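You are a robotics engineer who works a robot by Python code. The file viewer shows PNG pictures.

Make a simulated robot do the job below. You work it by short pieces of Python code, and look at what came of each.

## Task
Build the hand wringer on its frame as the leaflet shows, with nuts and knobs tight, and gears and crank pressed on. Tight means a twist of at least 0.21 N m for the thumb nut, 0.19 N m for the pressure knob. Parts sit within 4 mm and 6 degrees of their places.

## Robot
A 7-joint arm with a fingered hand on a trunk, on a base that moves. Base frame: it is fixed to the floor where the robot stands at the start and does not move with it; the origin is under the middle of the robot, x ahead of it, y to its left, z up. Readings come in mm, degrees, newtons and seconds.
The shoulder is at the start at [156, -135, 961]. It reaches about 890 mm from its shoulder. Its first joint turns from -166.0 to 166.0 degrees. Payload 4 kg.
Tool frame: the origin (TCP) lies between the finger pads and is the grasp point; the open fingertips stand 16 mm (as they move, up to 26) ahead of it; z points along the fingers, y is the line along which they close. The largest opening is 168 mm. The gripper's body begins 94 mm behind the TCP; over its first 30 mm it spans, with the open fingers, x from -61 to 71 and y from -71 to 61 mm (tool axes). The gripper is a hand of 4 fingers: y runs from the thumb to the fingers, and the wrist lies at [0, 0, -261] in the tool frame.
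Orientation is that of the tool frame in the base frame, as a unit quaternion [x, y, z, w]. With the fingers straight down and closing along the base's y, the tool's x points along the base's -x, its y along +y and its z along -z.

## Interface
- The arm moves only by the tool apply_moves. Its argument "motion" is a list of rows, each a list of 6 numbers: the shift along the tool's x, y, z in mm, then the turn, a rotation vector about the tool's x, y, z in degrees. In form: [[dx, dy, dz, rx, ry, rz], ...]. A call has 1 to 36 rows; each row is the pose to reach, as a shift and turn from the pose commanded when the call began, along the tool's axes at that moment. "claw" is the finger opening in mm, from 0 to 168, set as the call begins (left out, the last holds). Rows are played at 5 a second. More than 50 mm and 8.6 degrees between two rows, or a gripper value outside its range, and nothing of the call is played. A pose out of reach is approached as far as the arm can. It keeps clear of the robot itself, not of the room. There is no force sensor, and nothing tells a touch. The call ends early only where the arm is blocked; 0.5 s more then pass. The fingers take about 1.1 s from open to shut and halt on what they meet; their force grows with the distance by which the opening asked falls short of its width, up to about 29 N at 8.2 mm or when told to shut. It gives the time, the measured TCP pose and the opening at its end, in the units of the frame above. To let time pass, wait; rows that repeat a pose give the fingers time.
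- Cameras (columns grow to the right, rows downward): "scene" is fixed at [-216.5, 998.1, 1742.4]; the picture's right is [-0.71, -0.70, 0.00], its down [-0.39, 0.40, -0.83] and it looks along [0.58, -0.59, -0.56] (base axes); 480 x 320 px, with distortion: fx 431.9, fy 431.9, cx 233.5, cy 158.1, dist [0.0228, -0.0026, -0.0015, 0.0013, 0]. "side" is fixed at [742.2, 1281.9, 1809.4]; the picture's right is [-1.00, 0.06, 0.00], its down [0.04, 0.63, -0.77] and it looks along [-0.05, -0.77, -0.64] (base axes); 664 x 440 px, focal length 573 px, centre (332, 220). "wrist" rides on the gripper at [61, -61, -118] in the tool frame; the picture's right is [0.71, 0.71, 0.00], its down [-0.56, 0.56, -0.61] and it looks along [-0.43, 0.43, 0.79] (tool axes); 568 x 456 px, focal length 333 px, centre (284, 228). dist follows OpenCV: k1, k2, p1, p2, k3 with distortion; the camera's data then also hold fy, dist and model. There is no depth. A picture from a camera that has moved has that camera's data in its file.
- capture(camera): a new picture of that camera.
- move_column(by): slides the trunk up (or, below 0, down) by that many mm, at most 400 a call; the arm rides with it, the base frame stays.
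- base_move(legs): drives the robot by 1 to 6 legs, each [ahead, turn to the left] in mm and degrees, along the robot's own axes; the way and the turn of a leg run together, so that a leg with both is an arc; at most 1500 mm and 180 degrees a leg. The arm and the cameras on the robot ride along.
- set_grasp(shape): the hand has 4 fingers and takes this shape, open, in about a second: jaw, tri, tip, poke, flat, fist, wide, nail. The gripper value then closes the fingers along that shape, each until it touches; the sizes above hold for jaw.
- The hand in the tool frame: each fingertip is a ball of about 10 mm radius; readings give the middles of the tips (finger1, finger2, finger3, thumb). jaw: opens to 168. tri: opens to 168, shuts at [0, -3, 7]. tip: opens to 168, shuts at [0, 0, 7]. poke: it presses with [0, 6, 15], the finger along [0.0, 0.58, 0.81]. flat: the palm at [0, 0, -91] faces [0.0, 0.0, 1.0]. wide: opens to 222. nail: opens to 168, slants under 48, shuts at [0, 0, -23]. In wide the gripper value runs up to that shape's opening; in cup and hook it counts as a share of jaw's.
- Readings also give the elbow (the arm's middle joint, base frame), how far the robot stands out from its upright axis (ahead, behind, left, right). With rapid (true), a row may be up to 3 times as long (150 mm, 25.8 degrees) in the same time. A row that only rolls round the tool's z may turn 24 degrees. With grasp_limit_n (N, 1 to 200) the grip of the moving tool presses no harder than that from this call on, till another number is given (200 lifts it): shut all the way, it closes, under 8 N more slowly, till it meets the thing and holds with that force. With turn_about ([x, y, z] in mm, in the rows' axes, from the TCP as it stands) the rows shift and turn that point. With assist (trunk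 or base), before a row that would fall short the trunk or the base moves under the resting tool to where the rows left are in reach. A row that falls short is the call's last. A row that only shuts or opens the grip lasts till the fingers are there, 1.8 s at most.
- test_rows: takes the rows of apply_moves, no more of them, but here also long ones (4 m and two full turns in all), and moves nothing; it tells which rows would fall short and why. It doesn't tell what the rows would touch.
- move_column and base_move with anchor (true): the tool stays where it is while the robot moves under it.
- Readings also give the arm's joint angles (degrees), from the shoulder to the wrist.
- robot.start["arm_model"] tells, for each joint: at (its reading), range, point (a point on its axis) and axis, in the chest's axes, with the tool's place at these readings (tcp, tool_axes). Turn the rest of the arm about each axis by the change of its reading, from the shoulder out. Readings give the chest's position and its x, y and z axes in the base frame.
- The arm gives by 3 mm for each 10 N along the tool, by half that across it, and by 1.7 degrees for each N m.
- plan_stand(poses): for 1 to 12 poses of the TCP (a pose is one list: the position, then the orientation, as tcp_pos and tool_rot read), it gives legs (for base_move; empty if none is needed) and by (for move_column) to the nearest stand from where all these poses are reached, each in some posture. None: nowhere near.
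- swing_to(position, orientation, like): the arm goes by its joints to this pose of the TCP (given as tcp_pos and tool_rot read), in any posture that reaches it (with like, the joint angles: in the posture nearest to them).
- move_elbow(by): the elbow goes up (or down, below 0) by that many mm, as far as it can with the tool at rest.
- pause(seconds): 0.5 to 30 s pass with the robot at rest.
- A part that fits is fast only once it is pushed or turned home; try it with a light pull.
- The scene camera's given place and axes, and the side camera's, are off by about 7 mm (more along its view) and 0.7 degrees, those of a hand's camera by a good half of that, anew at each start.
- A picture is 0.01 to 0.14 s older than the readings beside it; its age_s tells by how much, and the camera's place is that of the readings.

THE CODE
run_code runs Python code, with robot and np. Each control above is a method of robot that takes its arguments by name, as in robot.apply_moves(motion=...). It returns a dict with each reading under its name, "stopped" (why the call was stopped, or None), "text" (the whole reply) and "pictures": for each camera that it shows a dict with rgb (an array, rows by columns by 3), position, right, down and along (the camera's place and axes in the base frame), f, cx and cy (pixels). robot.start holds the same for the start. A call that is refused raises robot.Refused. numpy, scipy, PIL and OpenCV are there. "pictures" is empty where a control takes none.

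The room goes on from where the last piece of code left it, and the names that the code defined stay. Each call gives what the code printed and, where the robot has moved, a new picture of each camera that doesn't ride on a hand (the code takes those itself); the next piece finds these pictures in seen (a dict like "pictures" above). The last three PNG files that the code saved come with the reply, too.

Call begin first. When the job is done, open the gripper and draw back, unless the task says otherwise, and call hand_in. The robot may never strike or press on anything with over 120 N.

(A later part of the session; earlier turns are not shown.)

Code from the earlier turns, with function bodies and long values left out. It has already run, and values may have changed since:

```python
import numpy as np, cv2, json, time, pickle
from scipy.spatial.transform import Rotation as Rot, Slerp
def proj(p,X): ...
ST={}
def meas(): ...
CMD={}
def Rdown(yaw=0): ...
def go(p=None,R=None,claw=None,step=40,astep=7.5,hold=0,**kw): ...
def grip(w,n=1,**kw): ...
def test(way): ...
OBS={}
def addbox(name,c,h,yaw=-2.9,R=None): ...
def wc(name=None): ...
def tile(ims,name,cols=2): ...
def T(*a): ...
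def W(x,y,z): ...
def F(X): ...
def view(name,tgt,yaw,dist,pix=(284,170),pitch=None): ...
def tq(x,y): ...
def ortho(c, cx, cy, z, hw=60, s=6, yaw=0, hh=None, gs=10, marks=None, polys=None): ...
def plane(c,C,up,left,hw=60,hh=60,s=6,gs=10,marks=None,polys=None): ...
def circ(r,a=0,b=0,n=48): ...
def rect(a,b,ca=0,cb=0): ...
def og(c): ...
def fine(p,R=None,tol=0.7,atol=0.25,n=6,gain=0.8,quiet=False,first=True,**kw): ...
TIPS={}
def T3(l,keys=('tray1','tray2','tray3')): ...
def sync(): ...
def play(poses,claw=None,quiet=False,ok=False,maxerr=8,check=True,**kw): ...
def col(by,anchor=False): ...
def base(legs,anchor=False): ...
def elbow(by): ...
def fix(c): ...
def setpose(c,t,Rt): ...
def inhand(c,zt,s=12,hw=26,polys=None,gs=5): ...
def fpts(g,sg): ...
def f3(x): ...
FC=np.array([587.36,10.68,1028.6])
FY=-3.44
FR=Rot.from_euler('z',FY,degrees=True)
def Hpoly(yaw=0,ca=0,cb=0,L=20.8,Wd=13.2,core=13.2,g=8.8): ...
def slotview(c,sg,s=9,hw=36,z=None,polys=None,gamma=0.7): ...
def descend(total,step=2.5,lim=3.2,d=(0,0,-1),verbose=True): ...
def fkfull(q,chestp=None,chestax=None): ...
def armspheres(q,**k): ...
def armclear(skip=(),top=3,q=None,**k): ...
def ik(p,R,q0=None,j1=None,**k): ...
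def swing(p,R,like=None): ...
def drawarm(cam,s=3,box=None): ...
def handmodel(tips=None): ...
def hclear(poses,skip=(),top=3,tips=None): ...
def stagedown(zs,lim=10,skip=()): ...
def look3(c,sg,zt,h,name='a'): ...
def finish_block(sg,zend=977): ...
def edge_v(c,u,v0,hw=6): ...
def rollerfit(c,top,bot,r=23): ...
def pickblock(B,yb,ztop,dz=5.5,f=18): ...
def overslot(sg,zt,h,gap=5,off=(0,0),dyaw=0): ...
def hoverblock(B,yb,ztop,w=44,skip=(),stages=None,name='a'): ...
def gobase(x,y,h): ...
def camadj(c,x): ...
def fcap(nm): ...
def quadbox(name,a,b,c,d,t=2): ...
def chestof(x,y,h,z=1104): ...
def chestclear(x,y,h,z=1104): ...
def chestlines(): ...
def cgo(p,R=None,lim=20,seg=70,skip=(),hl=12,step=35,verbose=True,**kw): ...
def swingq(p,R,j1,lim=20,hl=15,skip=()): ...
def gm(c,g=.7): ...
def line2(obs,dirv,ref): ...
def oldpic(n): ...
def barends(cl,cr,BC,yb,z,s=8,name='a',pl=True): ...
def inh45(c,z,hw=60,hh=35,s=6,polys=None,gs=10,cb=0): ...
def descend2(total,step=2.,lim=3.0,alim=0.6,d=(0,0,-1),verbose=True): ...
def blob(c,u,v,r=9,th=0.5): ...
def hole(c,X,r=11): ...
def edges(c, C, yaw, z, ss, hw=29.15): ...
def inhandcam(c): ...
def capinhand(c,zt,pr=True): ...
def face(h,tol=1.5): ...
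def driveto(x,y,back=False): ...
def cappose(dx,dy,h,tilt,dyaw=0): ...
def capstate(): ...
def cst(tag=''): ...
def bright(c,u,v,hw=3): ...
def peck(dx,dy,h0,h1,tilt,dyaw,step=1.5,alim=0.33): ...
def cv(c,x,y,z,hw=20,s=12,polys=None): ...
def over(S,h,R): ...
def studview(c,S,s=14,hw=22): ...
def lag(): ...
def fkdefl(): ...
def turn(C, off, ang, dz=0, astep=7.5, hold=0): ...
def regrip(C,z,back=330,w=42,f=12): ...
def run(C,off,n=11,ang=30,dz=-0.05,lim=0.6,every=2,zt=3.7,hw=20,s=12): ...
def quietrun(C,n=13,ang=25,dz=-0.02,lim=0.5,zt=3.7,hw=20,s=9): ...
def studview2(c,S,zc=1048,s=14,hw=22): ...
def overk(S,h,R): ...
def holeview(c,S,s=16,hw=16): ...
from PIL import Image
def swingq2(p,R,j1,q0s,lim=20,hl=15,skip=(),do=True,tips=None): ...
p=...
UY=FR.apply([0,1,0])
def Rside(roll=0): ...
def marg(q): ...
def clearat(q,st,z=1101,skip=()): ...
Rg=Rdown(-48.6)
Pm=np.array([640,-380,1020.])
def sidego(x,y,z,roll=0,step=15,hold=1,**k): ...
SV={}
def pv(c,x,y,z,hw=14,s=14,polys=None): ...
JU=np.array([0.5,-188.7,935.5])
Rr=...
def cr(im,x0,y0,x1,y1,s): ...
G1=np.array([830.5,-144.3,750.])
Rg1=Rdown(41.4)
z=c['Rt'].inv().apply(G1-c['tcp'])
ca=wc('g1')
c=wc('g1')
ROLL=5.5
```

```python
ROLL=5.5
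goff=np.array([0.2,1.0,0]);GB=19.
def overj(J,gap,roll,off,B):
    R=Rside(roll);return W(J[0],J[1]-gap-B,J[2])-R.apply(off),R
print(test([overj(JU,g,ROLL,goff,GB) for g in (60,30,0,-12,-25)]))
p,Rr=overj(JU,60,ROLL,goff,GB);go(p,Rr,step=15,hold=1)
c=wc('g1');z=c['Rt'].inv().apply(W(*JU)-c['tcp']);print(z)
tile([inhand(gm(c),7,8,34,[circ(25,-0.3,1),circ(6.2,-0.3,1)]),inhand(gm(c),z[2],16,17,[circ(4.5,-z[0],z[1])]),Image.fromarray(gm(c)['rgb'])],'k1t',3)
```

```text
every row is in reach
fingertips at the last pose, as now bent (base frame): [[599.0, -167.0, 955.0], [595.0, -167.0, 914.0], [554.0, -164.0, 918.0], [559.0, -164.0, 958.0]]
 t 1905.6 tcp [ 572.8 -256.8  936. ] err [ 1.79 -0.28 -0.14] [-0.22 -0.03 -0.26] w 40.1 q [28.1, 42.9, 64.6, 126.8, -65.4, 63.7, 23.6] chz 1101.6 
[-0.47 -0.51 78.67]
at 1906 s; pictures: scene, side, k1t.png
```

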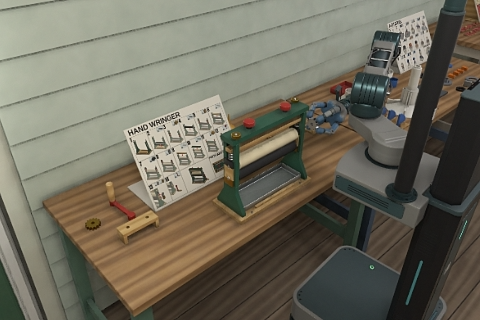

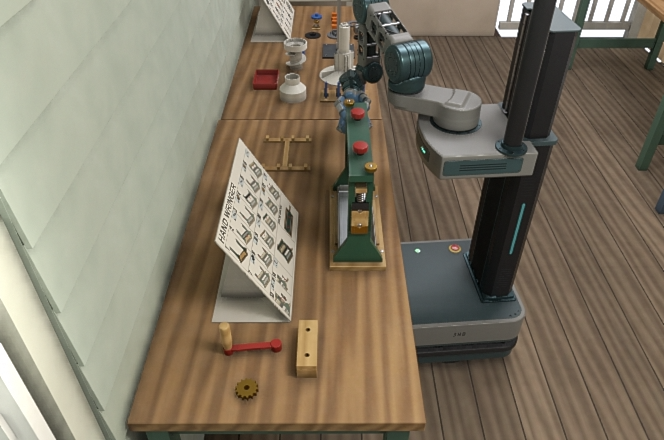

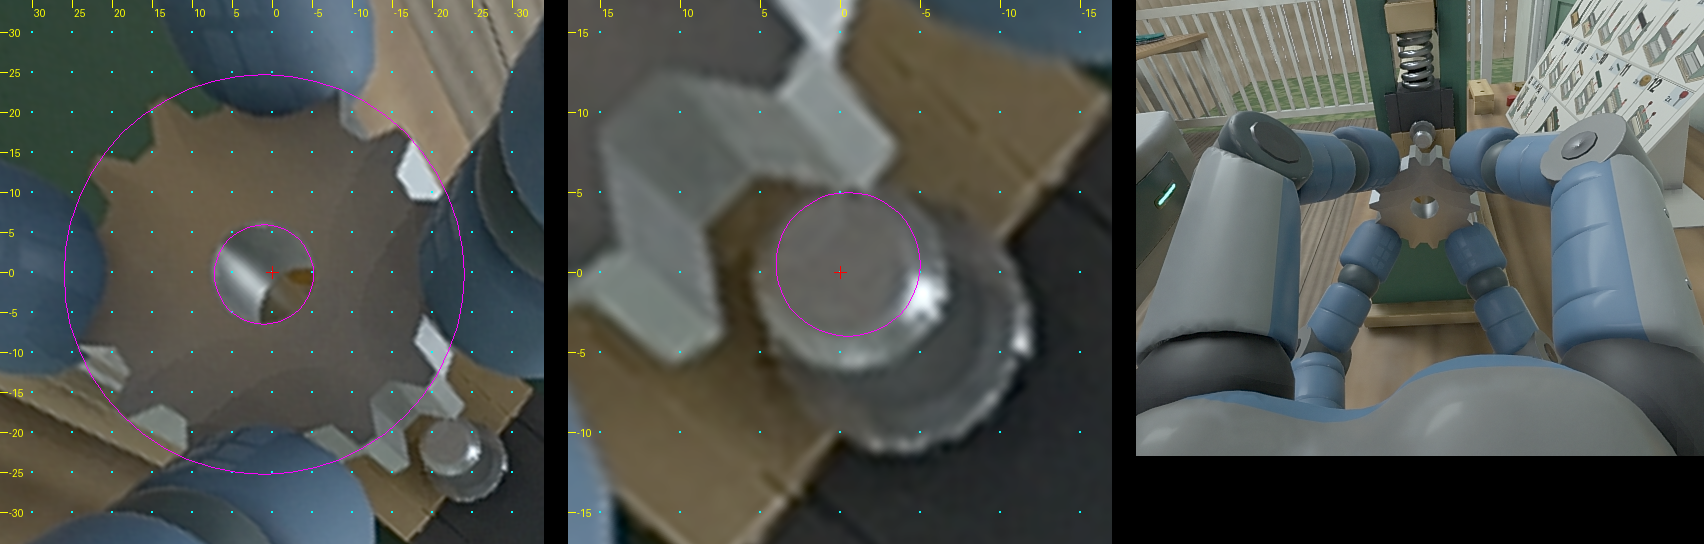

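```python
import cv2
def rectf(c,y,x0,x1,z0,z1,s=6):
    xs=np.arange(x0,x1,1/s);zs=np.arange(z1,z0,-1/s);X,Z=np.meshgrid(xs,zs)
    P=np.array([FC[0],FC[1],0])+FR.apply(np.c_[X.ravel(),np.full(X.size,y),Z.ravel()])
    d=P-np.array(c['position']);w=d@np.array(c['along'])
    u=c['f']*(d@np.array(c['right']))/w+c['cx'];v=c['f']*(d@np.array(c['down']))/w+c['cy']
    return cv2.remap(gm(c,0.6)['rgb'],u.reshape(X.shape).astype(np.float32),v.reshape(X.shape).astype(np.float32),cv2.INTER_CUBIC)
print(W(0,0,0),FC,proj(c,W(*JU)))
p,Rr=overj(JU,20,ROLL,goff,GB);go(p,Rr,step=12,quiet=True)
p,Rr=overj(JU,4,ROLL,goff,GB);go(p,Rr,step=6,hold=1)
c=wc('g1')
a=rectf(SV['g'],-172,-40,40,915,1005);b=rectf(c,-172,-40,40,915,1005)
tile([Image.fromarray(a),Image.fromarray(b),Image.fromarray(gm(c)['rgb'])],'k1t',3)
```

```text
[587.36  10.68   0.  ] [ 587.36   10.68 1028.6 ] [286.09 141.06]
 t 1908.3 tcp [ 575.6 -201.8  935.4] err [ 1.23 -1.18 -0.74] [-0.22 -0.03 -0.26] w 40.1 q [22.7, 43.9, 63.9, 134.7, -58.8, 56.6, 14.7] chz 1101.6
at 1908 s; pictures: scene, side, k1t.png
```

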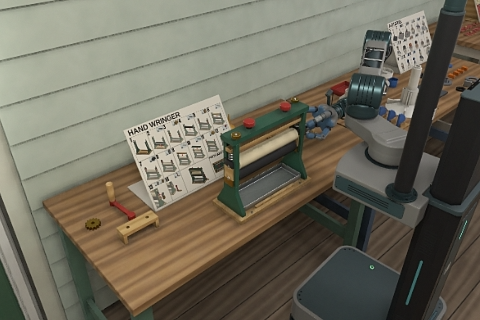

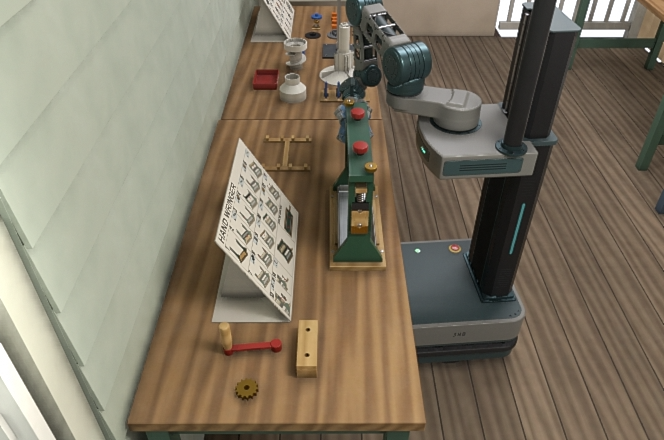

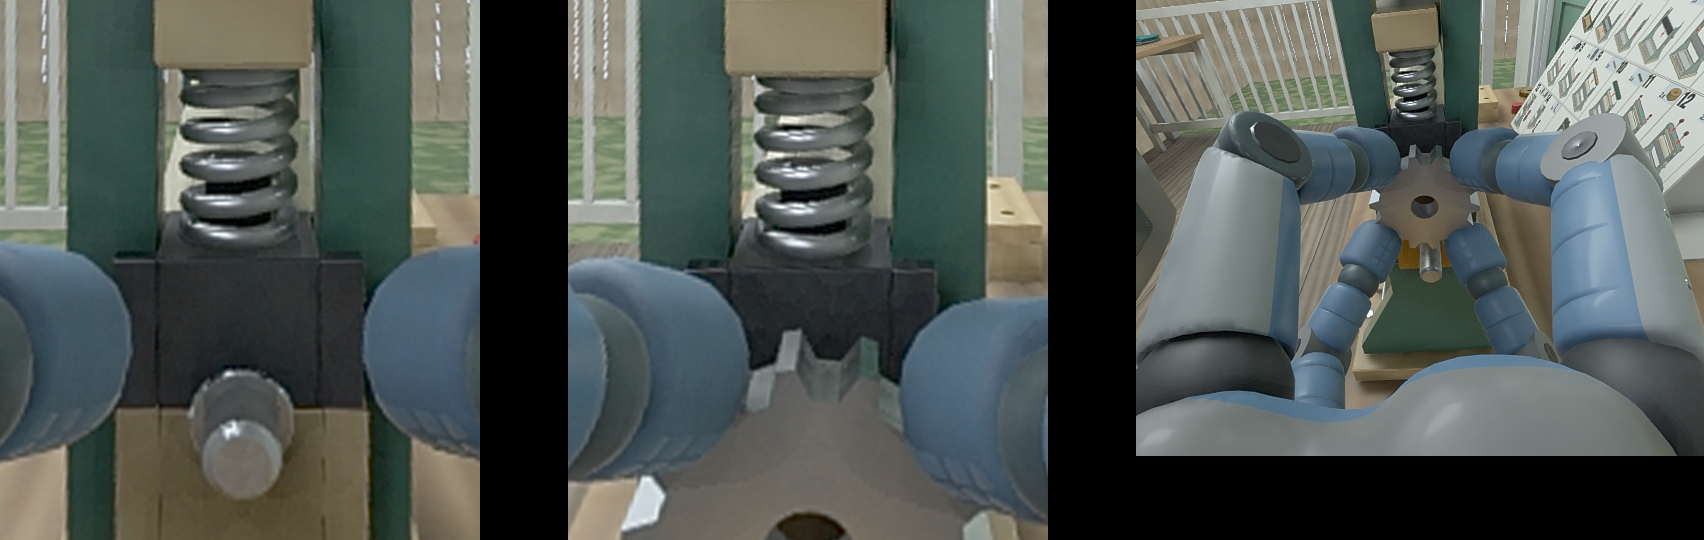

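```python
ok=descend2(16.5,1.5,lim=3.5,alim=0.9,d=UY)
print(ok,F(CMD['p']),ST['fingertips'])
c=wc('g1')
tile([inhand(gm(c),7,8,34,[circ(25,-0.3,1),circ(6.2,-0.3,1)]),Image.fromarray(rectf(c,-172,-40,40,915,1005)),Image.fromarray(gm(c)['rgb'])],'k1t',3)
```

```text
[   1.54 -211.57  935.3 ] [ 1.83 -1.37 -0.84] [-0.22 -0.04 -0.26] 40.1
[  -0.48 -209.59  936.6 ] [-0.19 -0.89  0.46] [-0.22 -0.04 -0.26] 40.1
[  -0.44 -207.08  936.7 ] [-0.14  0.12  0.56] [-0.22 -0.04 -0.26] 40.3
[  -0.56 -206.69  935.1 ] [-0.27 -0.99 -1.04] [-0.22 -0.04 -0.26] 40.3
[   0.32 -204.63  936.1 ] [ 0.61 -0.43 -0.04] [-0.22 -0.04 -0.26] 40.4
[  -0.36 -203.37  936.5 ] [-0.07 -0.67  0.36] [-0.18  0.06 -0.15] 39.9
[  -0.51 -200.87  936.6 ] [-0.22  0.33  0.46] [-0.18  0.06 -0.15] 40.3
[  -0.06 -199.94  935.2 ] [ 0.23 -0.24 -0.94] [-0.18  0.06 -0.15] 41.4
[   0.31 -199.52  936.  ] [ 0.6  -1.32 -0.14] [-0.18  0.06 -0.15] 41.4
[   0.62 -196.3   936.4 ] [0.91 0.4  0.26] [-0.18  0.06 -0.15] 41.4
[  -0.12 -195.74  936.5 ] [ 0.18 -0.54  0.36] [-0.18  0.06 -0.15] 41.4
True [  -0.29 -195.2   936.14] [[28.6, 0.0, 5.9], [0.8, 28.4, 6.3], [-29.2, 0.6, 6.1], [-0.1, -27.8, 5.9]]
at 1917 s; pictures: scene, side, k1t.png
```

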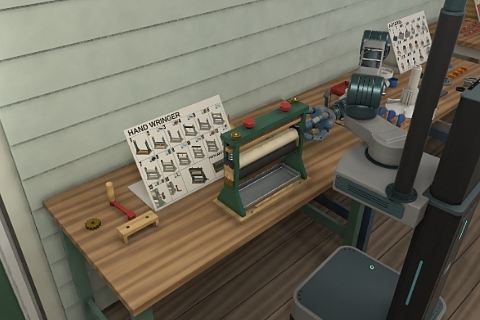

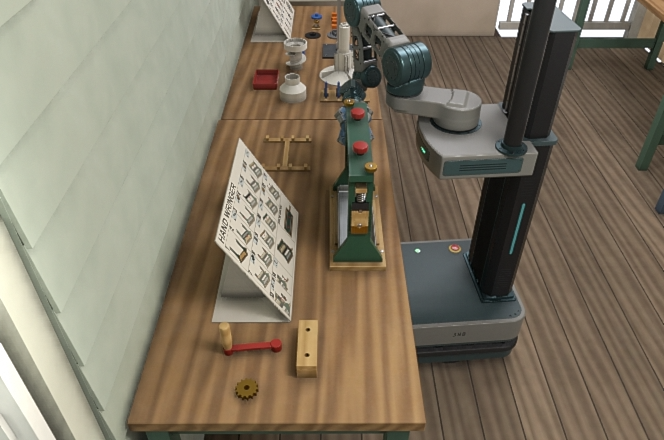

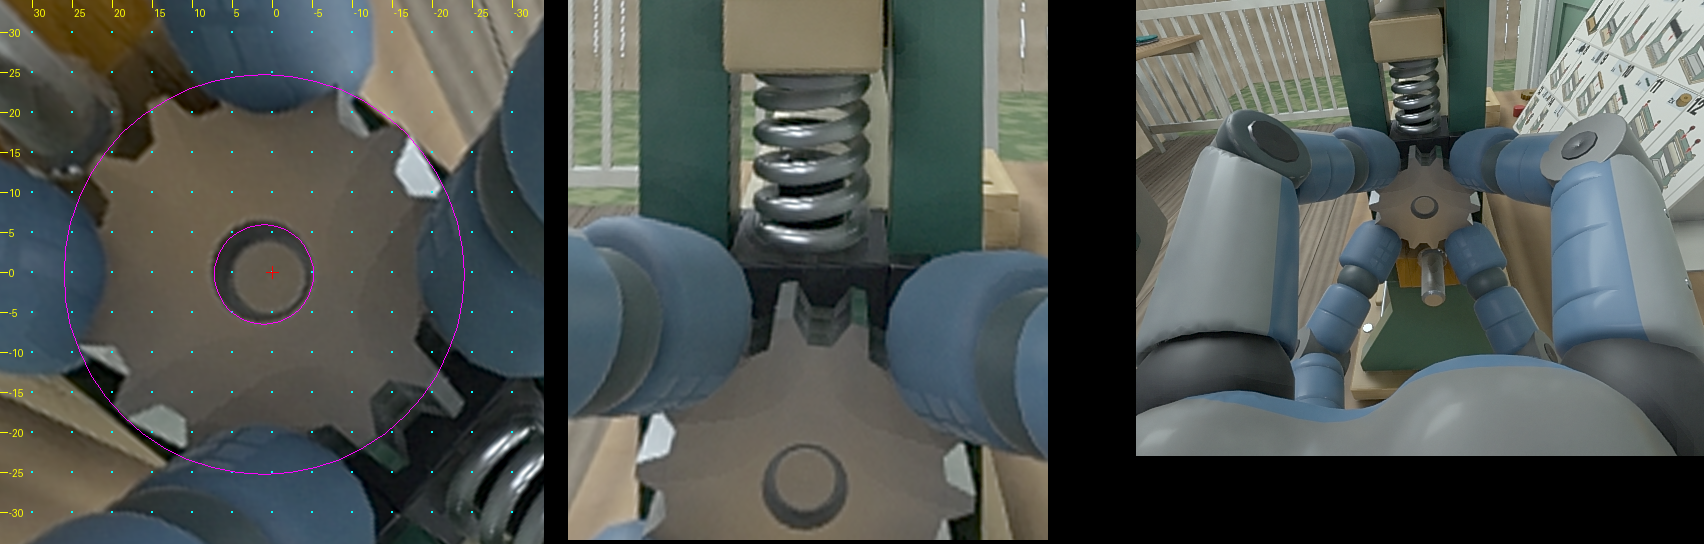

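```python
ims=[]
for k in range(3):
    ok=descend2(2,1.,lim=4.5,alim=0.9,d=UY)
    c=wc('g1');ims.append(inhand(gm(c),7,10,26,[circ(25,-0.3,1),circ(6.2,-0.3,1)]))
    if not ok: break
print(ok,F(CMD['p']),ST['fingertips'])
tile(ims+[Image.fromarray(gm(c)['rgb'])],'k1t',2)
```

```text
[   0.48 -195.6   935.2 ] [ 0.77 -1.4  -0.94] [-0.18  0.06 -0.15] 41.4
[  -1.15 -193.5   936.6 ] [-0.86 -0.3   0.46] [-0.07 -0.04 -0.2 ] 41.5
[  -0.87 -193.18  936.7 ] [-0.58 -0.98  0.56] [-0.12 -0.04 -0.05] 41.7
[  -0.56 -193.26  936.6 ] [-0.27 -2.06  0.46] [-0.02  0.07 -0.1 ] 41.9
[  -0.3  -192.75  937.2 ] [-0.   -2.55  1.06] [-0.07 -0.04 -0.2 ] 41.6
[  -0.3  -192.65  937.2 ] [-0.01 -3.45  1.06] [-0.04 -0.11 -0.28] 42.0
True [  -0.29 -189.2   936.14] [[28.6, 0.0, 5.9], [0.8, 28.4, 6.3], [-29.2, 0.6, 6.1], [-0.1, -27.8, 5.9]]
at 1921 s; pictures: scene, side, k1t.png
```

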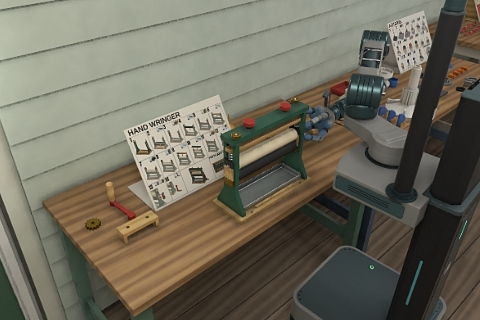

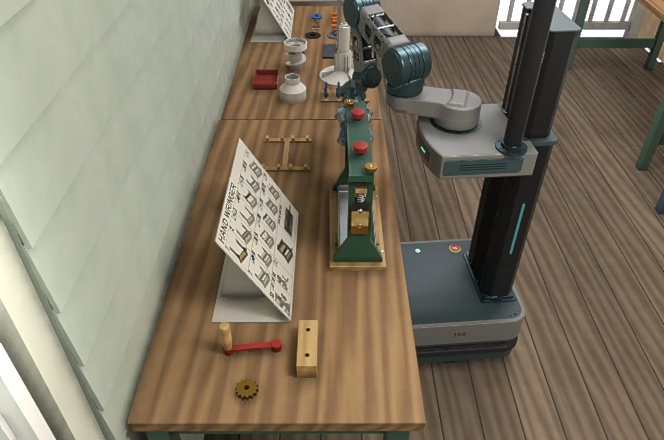

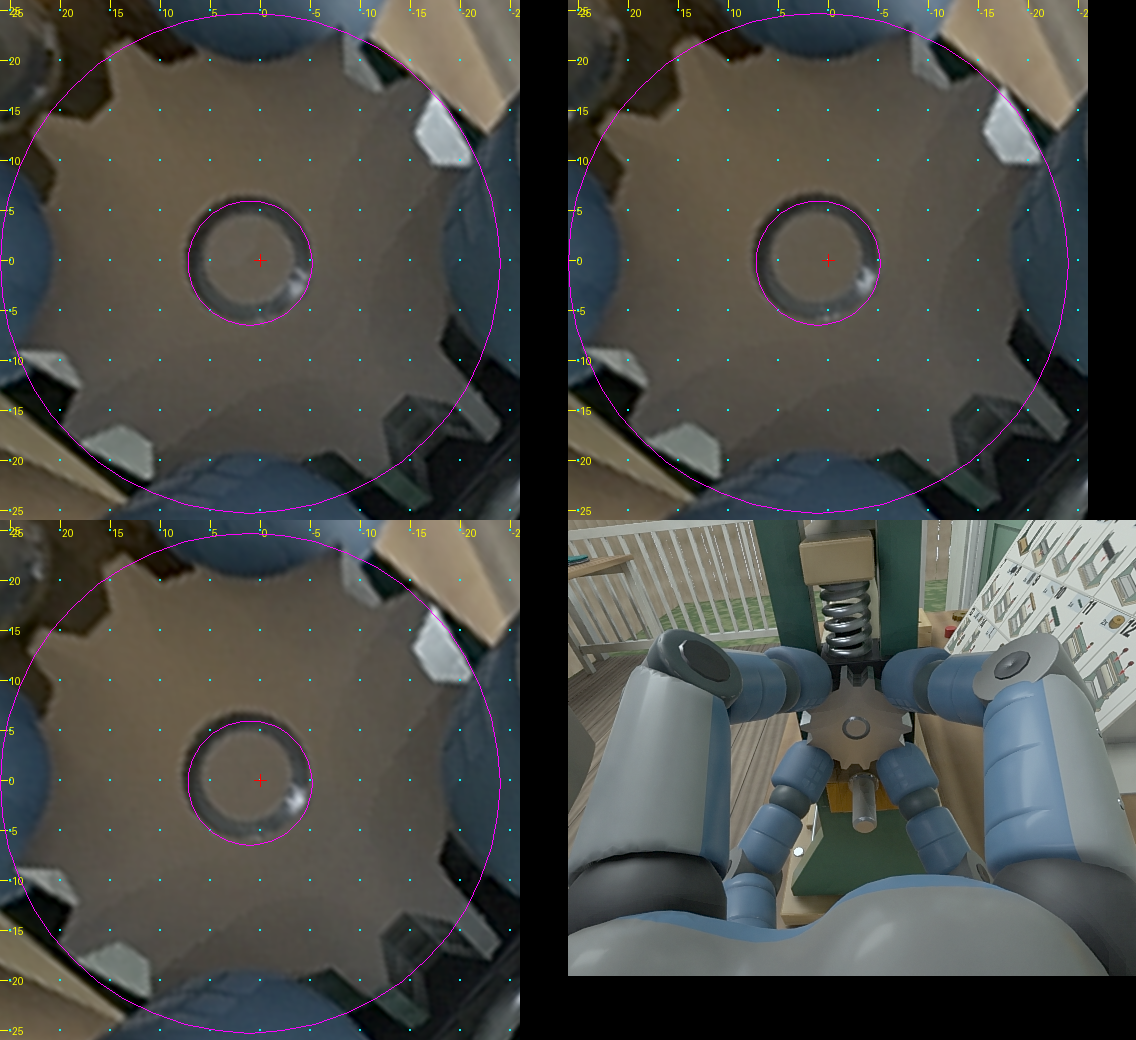

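```python
ims=[]
for y in [-193,-195,-197,-198.5]:
    f=F(CMD['p']);go(W(f[0],y,f[2]),quiet=True,hold=1);print(y,F(meas()[0]),ST['grip_width'])
    c=wc('g1');ims.append(inhand(gm(c),7,12,16,[circ(6.2,-0.3,1)]))
tile(ims,'k1t',4)
```

```text
-193 [  -0.38 -193.05  937.2 ] 42.2
-195 [   0.38 -193.91  937.  ] 41.9
-197 [   0.28 -193.91  937.3 ] 41.8
-198.5 [  -0.3  -195.95  937.  ] 41.7
at 1925 s; pictures: scene, side, k1t.png
```

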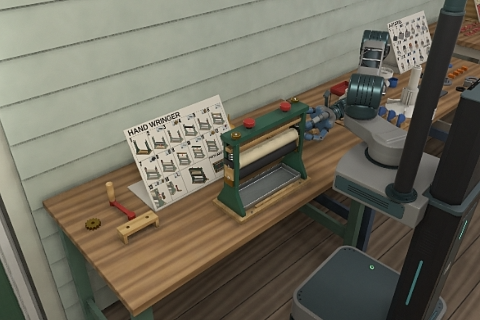

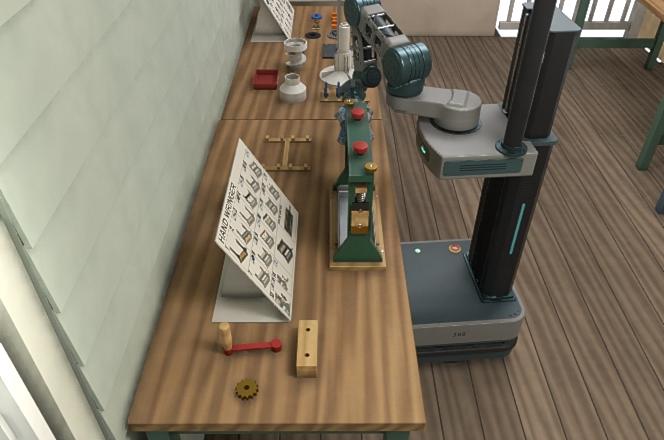

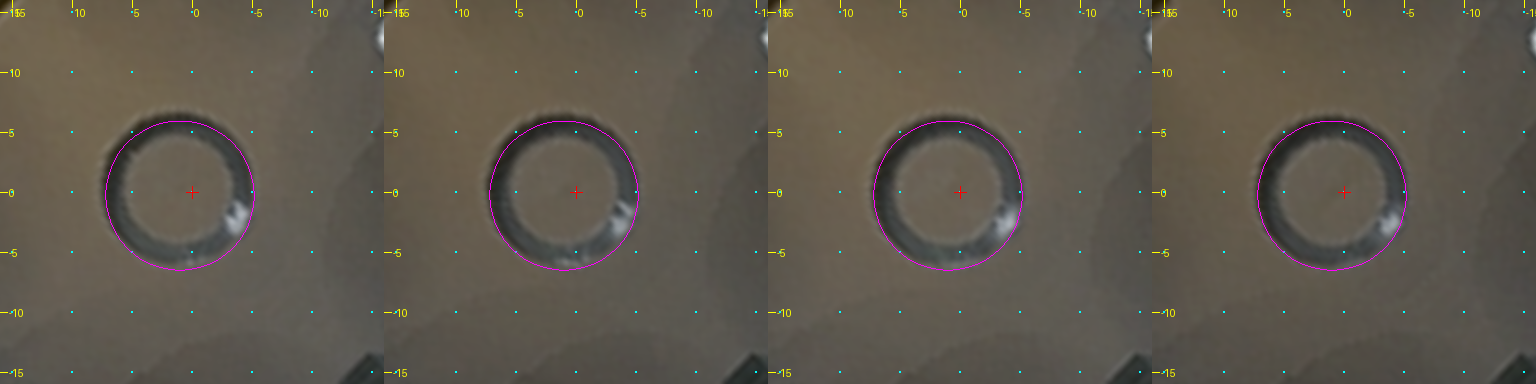

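```python
f=F(CMD['p']);go(W(f[0],-190,f[2]),step=3,quiet=True,hold=1);print(F(meas()[0]))
go(W(f[0],-193,f[2]),quiet=True,hold=1);print(F(meas()[0]))
grip(56,3,quiet=True)
go(W(f[0],-215,f[2]),step=8,quiet=True,hold=1);print(F(meas()[0]))
cA=wc('g1')
tile([pv(cA,0.5,-187,935.5,hw=30,s=9,polys=[circ(25,0,0),circ(6.2,0,0)]),pv(cA,0.5,-187,935.5,hw=10,s=27),Image.fromarray(gm(cA)['rgb'])],'k1t',3)
```

```text
[   0.52 -192.9   936.8 ]
[   0.35 -193.41  936.8 ]
[  -1.84 -215.38  936.1 ]
at 1929 s; pictures: scene, side, k1t.png
```

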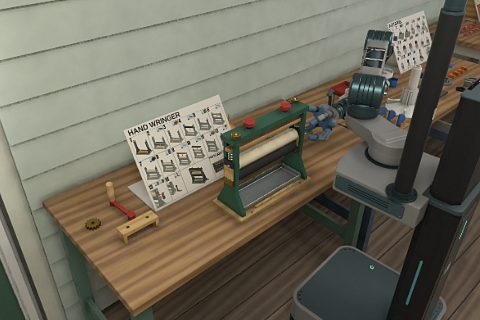

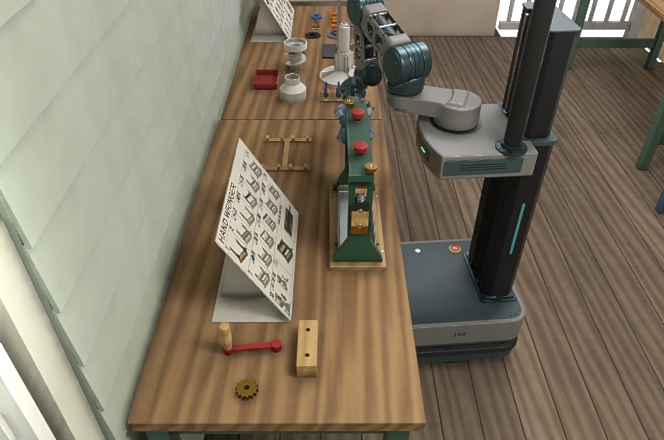

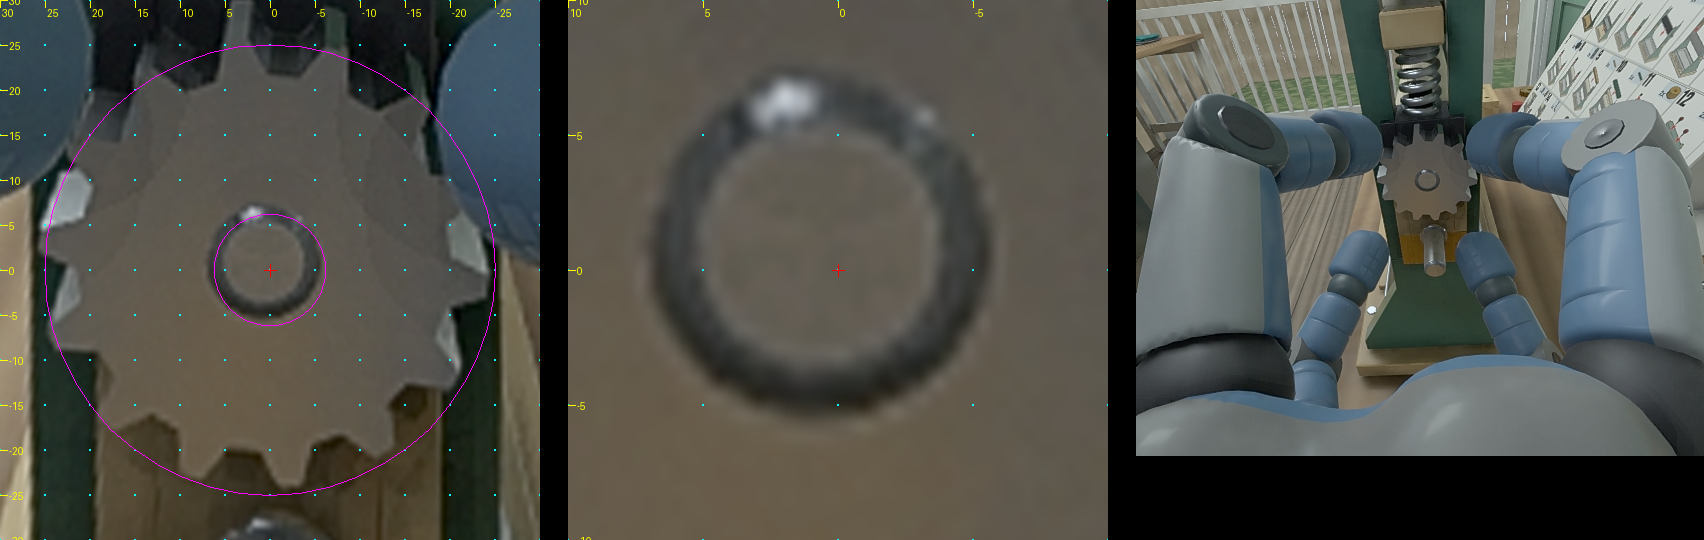

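```python
sidego(0.2,-218,936,ROLL)
grip(8,3,quiet=True,grasp_limit_n=200);print(ST['fingertips'])
sidego(0.2,-209,936,ROLL,step=5)
def press(total,step,lim,verbose=True):
    n=int(round(total/step))
    for i in range(n):
        go(CMD['p']+UY*step,quiet=True,maxerr=25);e=FR.inv().apply(meas()[0]-CMD['p']);er=FR.inv().apply((meas()[1]*CMD['R'].inv()).as_rotvec(degrees=True))
        if verbose: print(round(F(CMD['p'])[1],1),F(meas()[0]),e,er,ST['grip_width'],'F=%.0f'%(-e[1]/0.3))
        if -e[1]>lim or np.abs(er).max()>2: return False
    return True
press(18,1.5,9)
print(ST['fingertips'])
c=wc('g1');tile([Image.fromarray(gm(c)['rgb'])],'k1t',1)
```

```text
[  -1.35 -216.85  935.1 ] [23.7, 43.6, 63.9, 134.3, -58.8, 57.3, 14.9] 1102.6 [('cap', 100), ('postR', 115)]
[[12.6, 0.1, 5.6], [0.5, 13.0, 7.5], [-13.4, -0.2, 6.5], [-0.2, -14.5, 6.8]]
[  -1.13 -208.92  936.7 ] [22.8, 43.6, 64.0, 135.4, -58.1, 56.0, 13.7] 1102.6 [('cap', 97), ('postR', 113)]
-207.5 [  -0.76 -206.7   936.  ] [-0.96  0.8   0.  ] [-0.12 -0.04 -0.05] 8.7 F=-3
-206.0 [  -0.23 -205.56  935.7 ] [-0.43  0.44 -0.3 ] [-0.12 -0.04 -0.05] 8.7 F=-1
-204.5 [  -0.24 -205.36  935.7 ] [-0.44 -0.86 -0.3 ] [-0.12 -0.04 -0.05] 8.7 F=3
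-203.0 [  -0.45 -205.18  935.3 ] [-0.65 -2.18 -0.7 ] [-0.07 -0.04 -0.2 ] 8.4 F=7
-201.5 [  -0.17 -204.86  935.3 ] [-0.37 -3.36 -0.7 ] [-0.07 -0.04 -0.2 ] 8.3 F=11
-200.0 [  -0.1  -204.35  935.4 ] [-0.3  -4.35 -0.6 ] [-0.07 -0.04 -0.2 ] 8.3 F=15
-198.5 [   0.04 -204.95  935.5 ] [-0.16 -6.45 -0.5 ] [-0.07 -0.04 -0.2 ] 8.5 F=21
-197.0 [   0.03 -204.85  935.6 ] [-0.17 -7.85 -0.4 ] [-0.04 -0.11 -0.28] 8.5 F=26
-195.5 [   0.13 -204.74  935.5 ] [-0.07 -9.24 -0.5 ] [-0.15 -0.01 -0.23] 9.1 F=31
[[12.6, 0.1, 5.6], [0.0, 12.9, 6.5], [-13.4, -0.2, 6.5], [0.4, -12.2, 5.9]]
at 1938 s; pictures: scene, side, k1t.png
```

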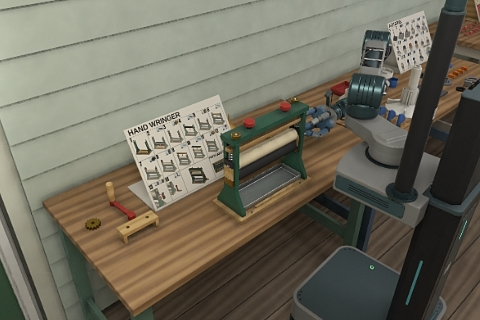

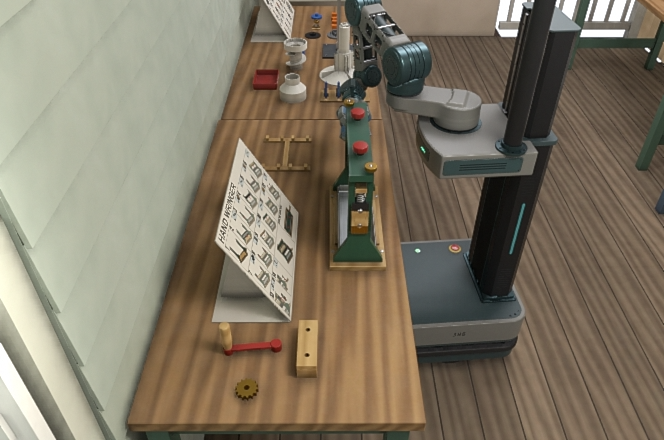

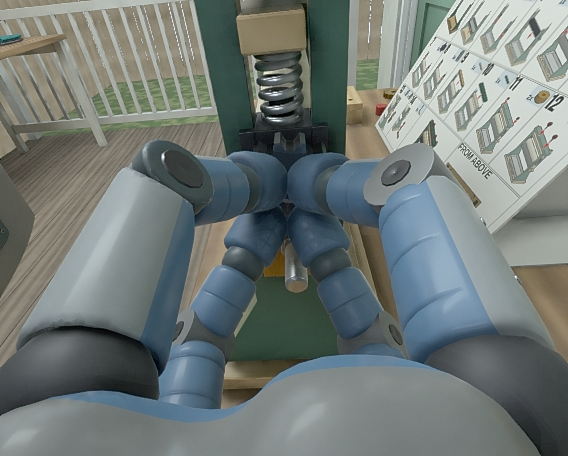

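```python
go(W(0.2,-207,936),step=4,quiet=True,maxerr=25)
sidego(0.2,-220,936,ROLL,step=7)
grip(56,2,quiet=True)
sidego(0.2,-215,936,ROLL)
cB=wc('g1')
sidego(0.2,-220,925,85)
cC=wc('g1')
tile([pv(cB,0.5,-187,935.5,hw=30,s=9,polys=[circ(25,0,0),circ(6.2,0,0)]),pv(cB,0.5,-187,935.5,hw=10,s=27),pv(cC,0.5,-187,935.5,hw=10,s=27),Image.fromarray(gm(cB)['rgb']),Image.fromarray(gm(cC)['rgb'])],'k1t',3)
```

```text
[   1.54 -218.28  934.9 ] [23.9, 43.3, 63.8, 133.8, -59.6, 57.5, 15.7] 1102.5 [('cap', 100), ('postR', 115)]
[   0.25 -213.55  936.2 ] [23.3, 43.3, 63.9, 134.6, -59.0, 56.7, 14.9] 1102.5 [('cap', 98), ('postR', 113)]
[  -1.44 -218.76  925.3 ] [25.2, 41.1, 66.7, 132.4, -58.7, 56.3, 93.9] 1102.5 [('cap', 103), ('postR', 118)]
at 1944 s; pictures: scene, side, k1t.png
```

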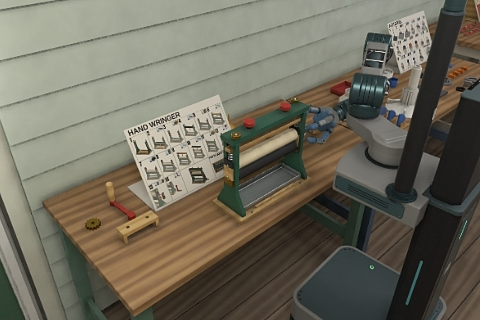

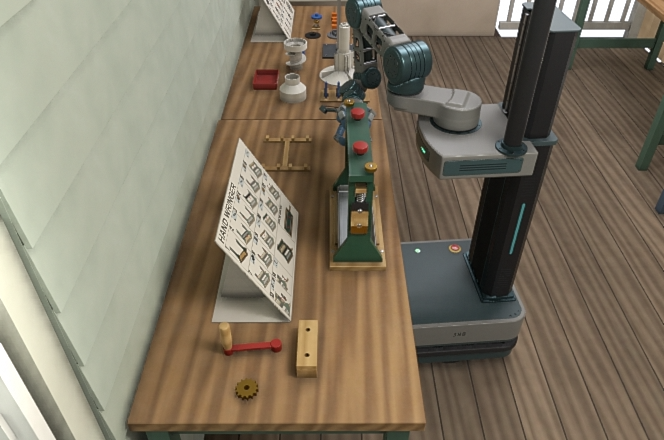

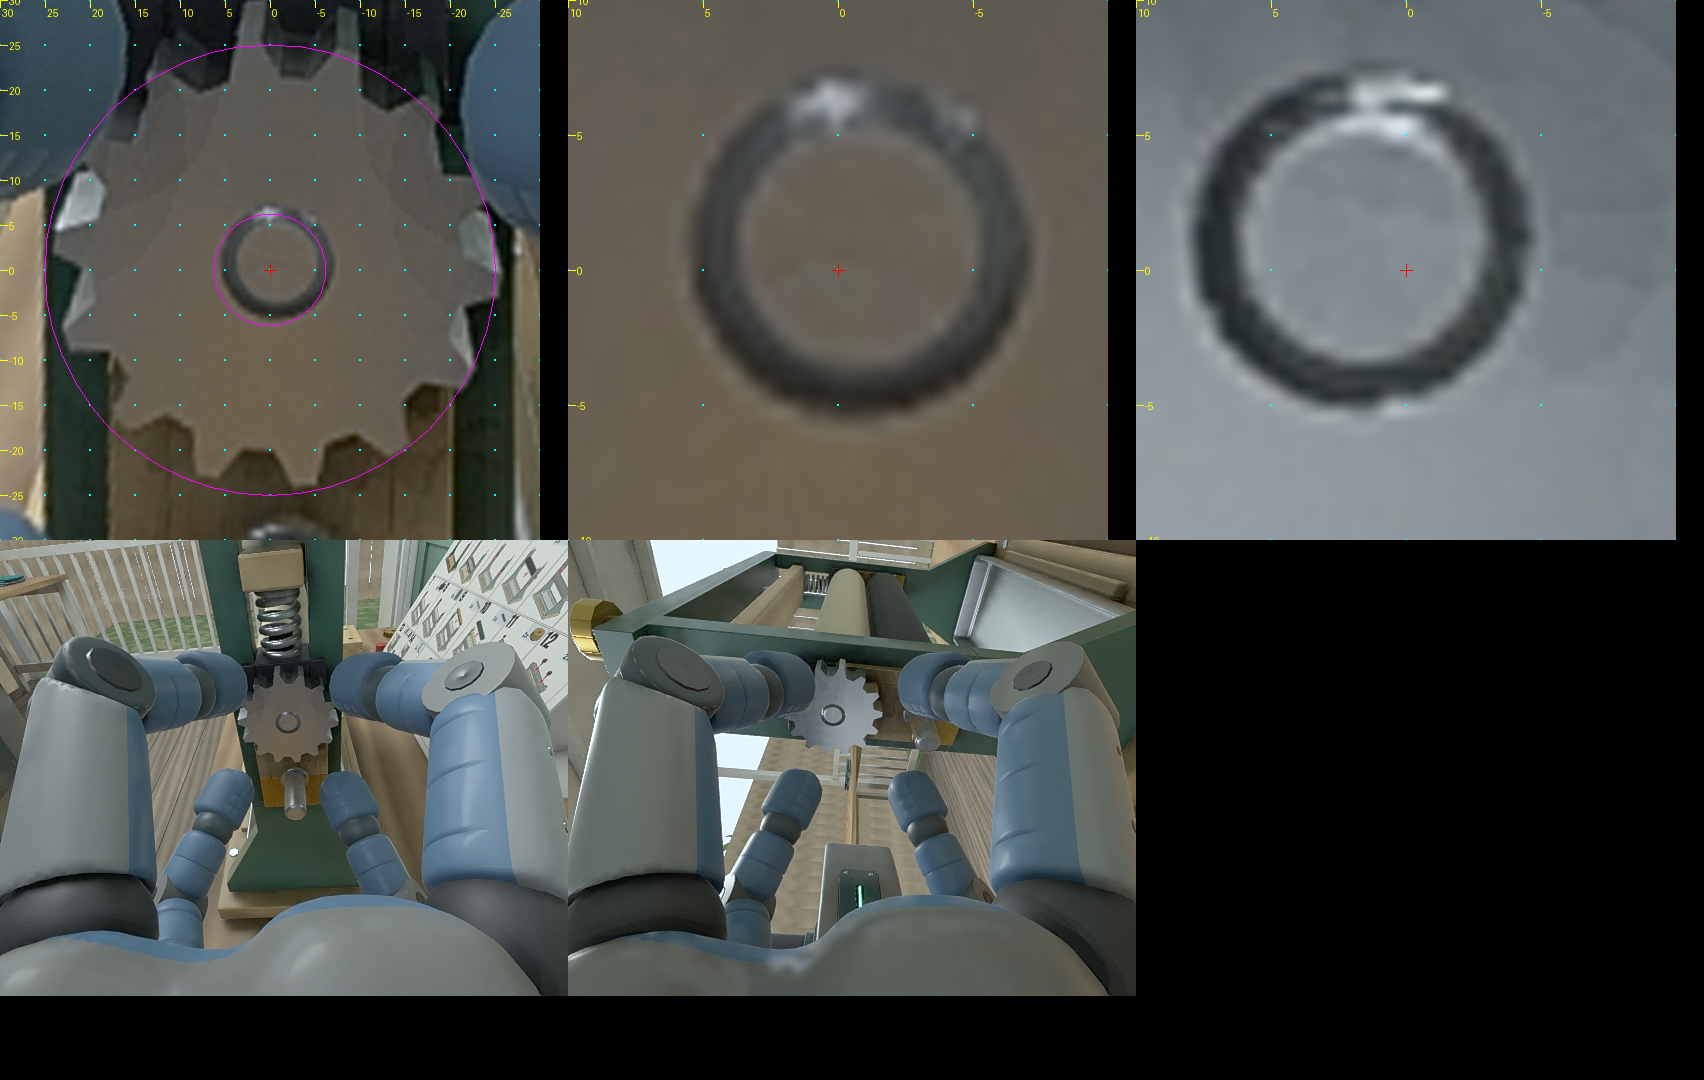

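```python
addbox('gear1',W(0,-181,935.5),[25,6,25],FY)
sidego(0,-232,890,85);SV['l90']=wc('l90')
sidego(0,-232,890,ROLL);SV['l0']=wc('l0')
sidego(0,-262,890,ROLL);SV['l1']=wc('l1')
tile([pv(SV[k],0.3,-206.5,890.3,polys=[circ(4.5,0,0)]) for k in ['l90','l0','l1']],'k1t',3)
sidego(0,-300,930,0,step=25,hold=0)
swingq2(Pm,Rg,25,[25,-6,-16,130,0,66,-59])
base([[-50,0]]);print(ST['robot x, y, heading'])
def rel(x,y,z):
    bx,by,bh=ST['robot x, y, heading'];v=Rot.from_euler('z',bh,degrees=True).apply([x,y,0]);return np.array([bx+v[0],by+v[1],z])
swingq2(rel(420,-60,1160),Rdown(-48.6),10,[10,0,-20,100,0,95,-50])
```

```text
[   1.42 -231.21  891.3 ] [26.4, 40.7, 74.0, 124.7, -58.6, 57.2, 93.8] 1102.5 [('table', 95), ('cap', 106)]
[  -0.93 -232.15  891.  ] [24.2, 44.3, 75.3, 122.9, -57.8, 58.5, 14.0] 1108.7 [('table', 94), ('cap', 103)]
[   0.79 -262.41  890.7 ] [27.2, 43.5, 75.8, 118.4, -61.5, 62.4, 19.1] 1108.7 [('table', 93), ('cap', 112)]
[  -1.07 -299.78  930.5 ] [31.0, 42.3, 68.9, 118.6, -71.3, 67.4, 25.1] 1108.7 [('nb', 100), ('cap', 123)]
plan [ 25.  -6. -16. 131.  -0.  65. -59.] ('nb', 98) ('j1', 79) mid [ 570. -314.  908.] [ 585. -342.  915.] [ 610. -366.  947.]
swing t 1953.5 tcp [ 640.2 -378.7 1024.4] err [ 0.33  1.18 -0.6 ] [ 0.11 -0.3   0.04] w 54.8 q [25.3, -6.3, -16.2, 130.5, -0.2, 65.5, -59.0] chz 1108.7 
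[('cap', 107), ('postR', 122), ('gear1', 124)] [25.3, -6.3, -16.2, 130.5, -0.2, 65.5, -59.0]
base t 1954.4 tcp [ 590.3 -379.1 1024.4] err [ 0.42  0.52 -0.6 ] [-0.13  0.13  0.09] w 54.8 q [25.3, -6.3, -16.1, 130.3, -0.1, 65.7, -59.1] chz 1109.1 
[149.5, -238.8, 1.4]
[149.5, -238.8, 1.4]
plan [ 10.  -2. -27. 112.   0.  95. -48.] ('cap', 118) ('nutR', 120) mid [ 595. -354. 1064.] [ 593. -335. 1093.] [ 586. -315. 1122.]
swing t 1955.6 tcp [ 571.  -288.3 1162.9] err [0.12 0.2  0.9 ] [-0.14 -0.31 -0.07] w 54.8 q [10.7, -3.1, -26.7, 110.9, -1.2, 95.5, -46.6] chz 1109.6 
[('cap', 121), ('gear1', 131), ('postR', 132)] [10.7, -3.1, -26.7, 110.9, -1.2, 95.5, -46.6]
at 1956 s; pictures: scene, side, k1t.png
```

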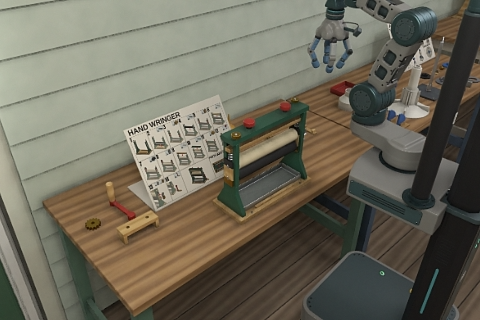

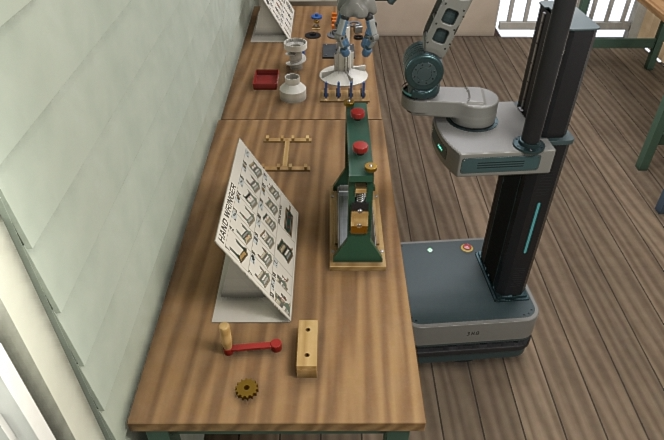

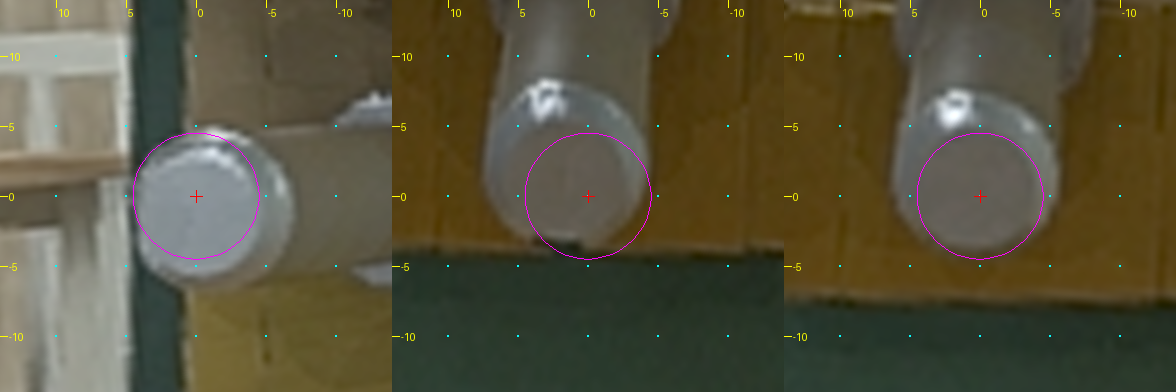

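```python
driveto(140,455);print(ST['robot x, y, heading'],ST['stopped'])
face(0);print(ST['robot x, y, heading'],ST['stopped'],ST['chest position'],meas()[0],ST['joint angles'],ST['stands out'])
G2=np.array([875.8,545.5,750.])
bx,by,bh=ST['robot x, y, heading']
for dx in [0,30,60]:
    for j1 in [0,-15]:
        q,r=ik(np.r_[G2[:2],757],Rg,np.array([j1,0,60,60,0,50,-30.]),j1,**chestof(bx+dx,by,bh));print(dx,q.round(),round(r,1),armclear(q=q,**chestof(bx+dx,by,bh)))
```

```text
base t 1959.9 tcp [ 200.6  177.4 1162.5] err [-0.03 -0.35  0.5 ] [0.05 0.01 0.05] w 54.8 q [10.8, -3.6, -26.5, 110.8, 0.2, 95.6, -47.6] chz 1109.6 
[151.0, -242.2, 91.3]
base t 1963.7 tcp [ 191.8  874.4 1163.4] err [-0.2 -0.6  0.4] [ 0.1  -0.07  0.03] w 54.8 q [10.8, -3.6, -26.5, 110.8, 0.2, 95.7, -47.6] chz 1107.9 
[139.6, 457.9, 91.0]
[139.6, 457.9, 91.0] None
base t 1967.9 tcp [ 561.1  422.5 1162.8] err [-0.02  2.12 -0.2 ] [-0.02  0.03 -0.07] w 54.8 q [10.8, -3.7, -26.6, 110.8, 0.3, 95.7, -47.7] chz 1107.9 
[141.2, 455.7, 2.8]
base t 1968.7 tcp [ 558.6  399.9 1163.2] err [-0.4  0.9  0.2] [0.07 0.01 0.08] w 54.8 q [10.8, -3.7, -26.6, 110.7, 0.3, 95.8, -47.7] chz 1107.9 
[144.4, 455.8, 0.1]
[144.4, 455.8, 0.1] None [141.3, 456.4, 1107.9] [ 558.6  399.9 1163.2] [10.8, -3.7, -26.6, 110.7, 0.3, 95.8, -47.7] [488.0, 262.0, 267.0, 267.0]
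0 [ -0. -10.  71.  55.   0.  54. -31.] 0.0 [('crank', 83), ('knobs', 133), ('leaf', 141)]
0 [-15.  10.  71.  55.   0.  54. -36.] 0.0 [('crank', 83), ('knobs', 133), ('leaf', 141)]
30 [ -0. -11.  64.  70.   0.  47. -31.] 0.0 [('crank', 83), ('knobs', 133), ('leaf', 141)]
30 [-15.  10.  64.  70.   0.  47. -36.] 0.0 [('crank', 83), ('knobs', 133), ('leaf', 141)]
60 [ -0. -11.  58.  82.   0.  40. -30.] 0.0 [('crank', 83), ('knobs', 133), ('leaf', 141)]
60 [-15.   9.  58.  82.   0.  40. -36.] 0.0 [('crank', 83), ('knobs', 133), ('leaf', 141)]
at 1969 s; pictures: scene, side
```

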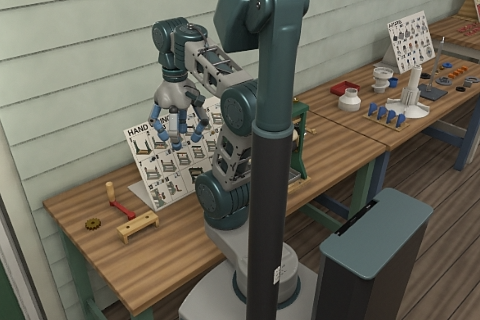

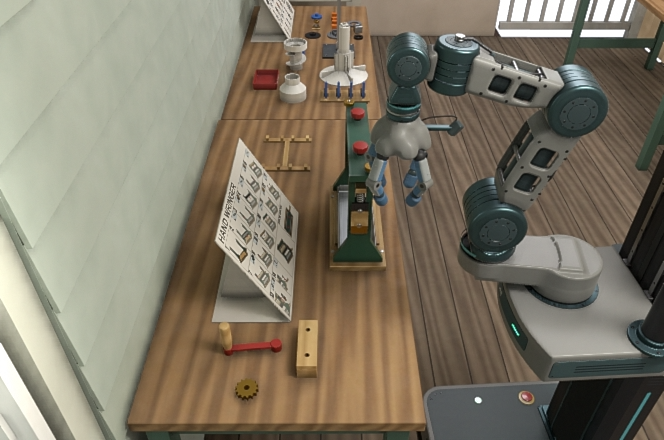

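```python
base([[40,0]]);print(ST['robot x, y, heading'])
swingq2(np.array([780,510,980.]),Rg,-8,[-8,0,20,100,0,60,-30])
grip(58,1,quiet=True)
cgo(np.r_[G2[:2],900.],Rg)
go(CMD['p'],hold=1,quiet=True);ca=wc('g2a')
print(hclear([(np.r_[G2[:2],757],Rg)],skip=('table',),tips=TIPS['jaw',60]),OBS['crank'][:2])
tile([Image.fromarray(gm(ca)['rgb']).resize((852,684),Image.LANCZOS),ortho(gm(ca),G2[0],G2[1],750.5,hw=34,s=10,gs=5)],'k1t',2)
```

```text
base t 1970.0 tcp [ 597.3  398.8 1163.2] err [-1.2 -0.7  0.2] [ 0.08 -0.01  0.05] w 54.8 q [10.8, -3.6, -26.6, 110.7, 0.2, 95.8, -47.6] chz 1107.6 
[180.9, 453.5, -0.2]
[180.9, 453.5, -0.2]
plan [ -8.   3.  17. 102.   0.  61. -37.] ('table', 159) ('leaf', 131) mid [ 663.  423. 1125.] [ 706.  445. 1089.] [ 743.  471. 1046.]
swing t 1972.0 tcp [779.2 509.8 982.6] err [-0.8 -0.2  0.6] [ 0.05  0.1  -0.31] w 54.8 q [-7.4, 2.3, 16.3, 102.4, 0.0, 61.3, -36.1] chz 1107.6 
[('table', 160), ('leaf', 234), ('nutL', 234)] [-7.4, 2.3, 16.3, 102.4, 0.0, 61.3, -36.1]
Traceback (most recent call last):
  File "code265", line 3, in <module>
    grip(58,1,quiet=True)
    ~~~~^^^^^^^^^^^^^^^^^
TypeError: rel() missing 2 required positional arguments: 'y' and 'z'
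at 1972 s; pictures: scene, side
```

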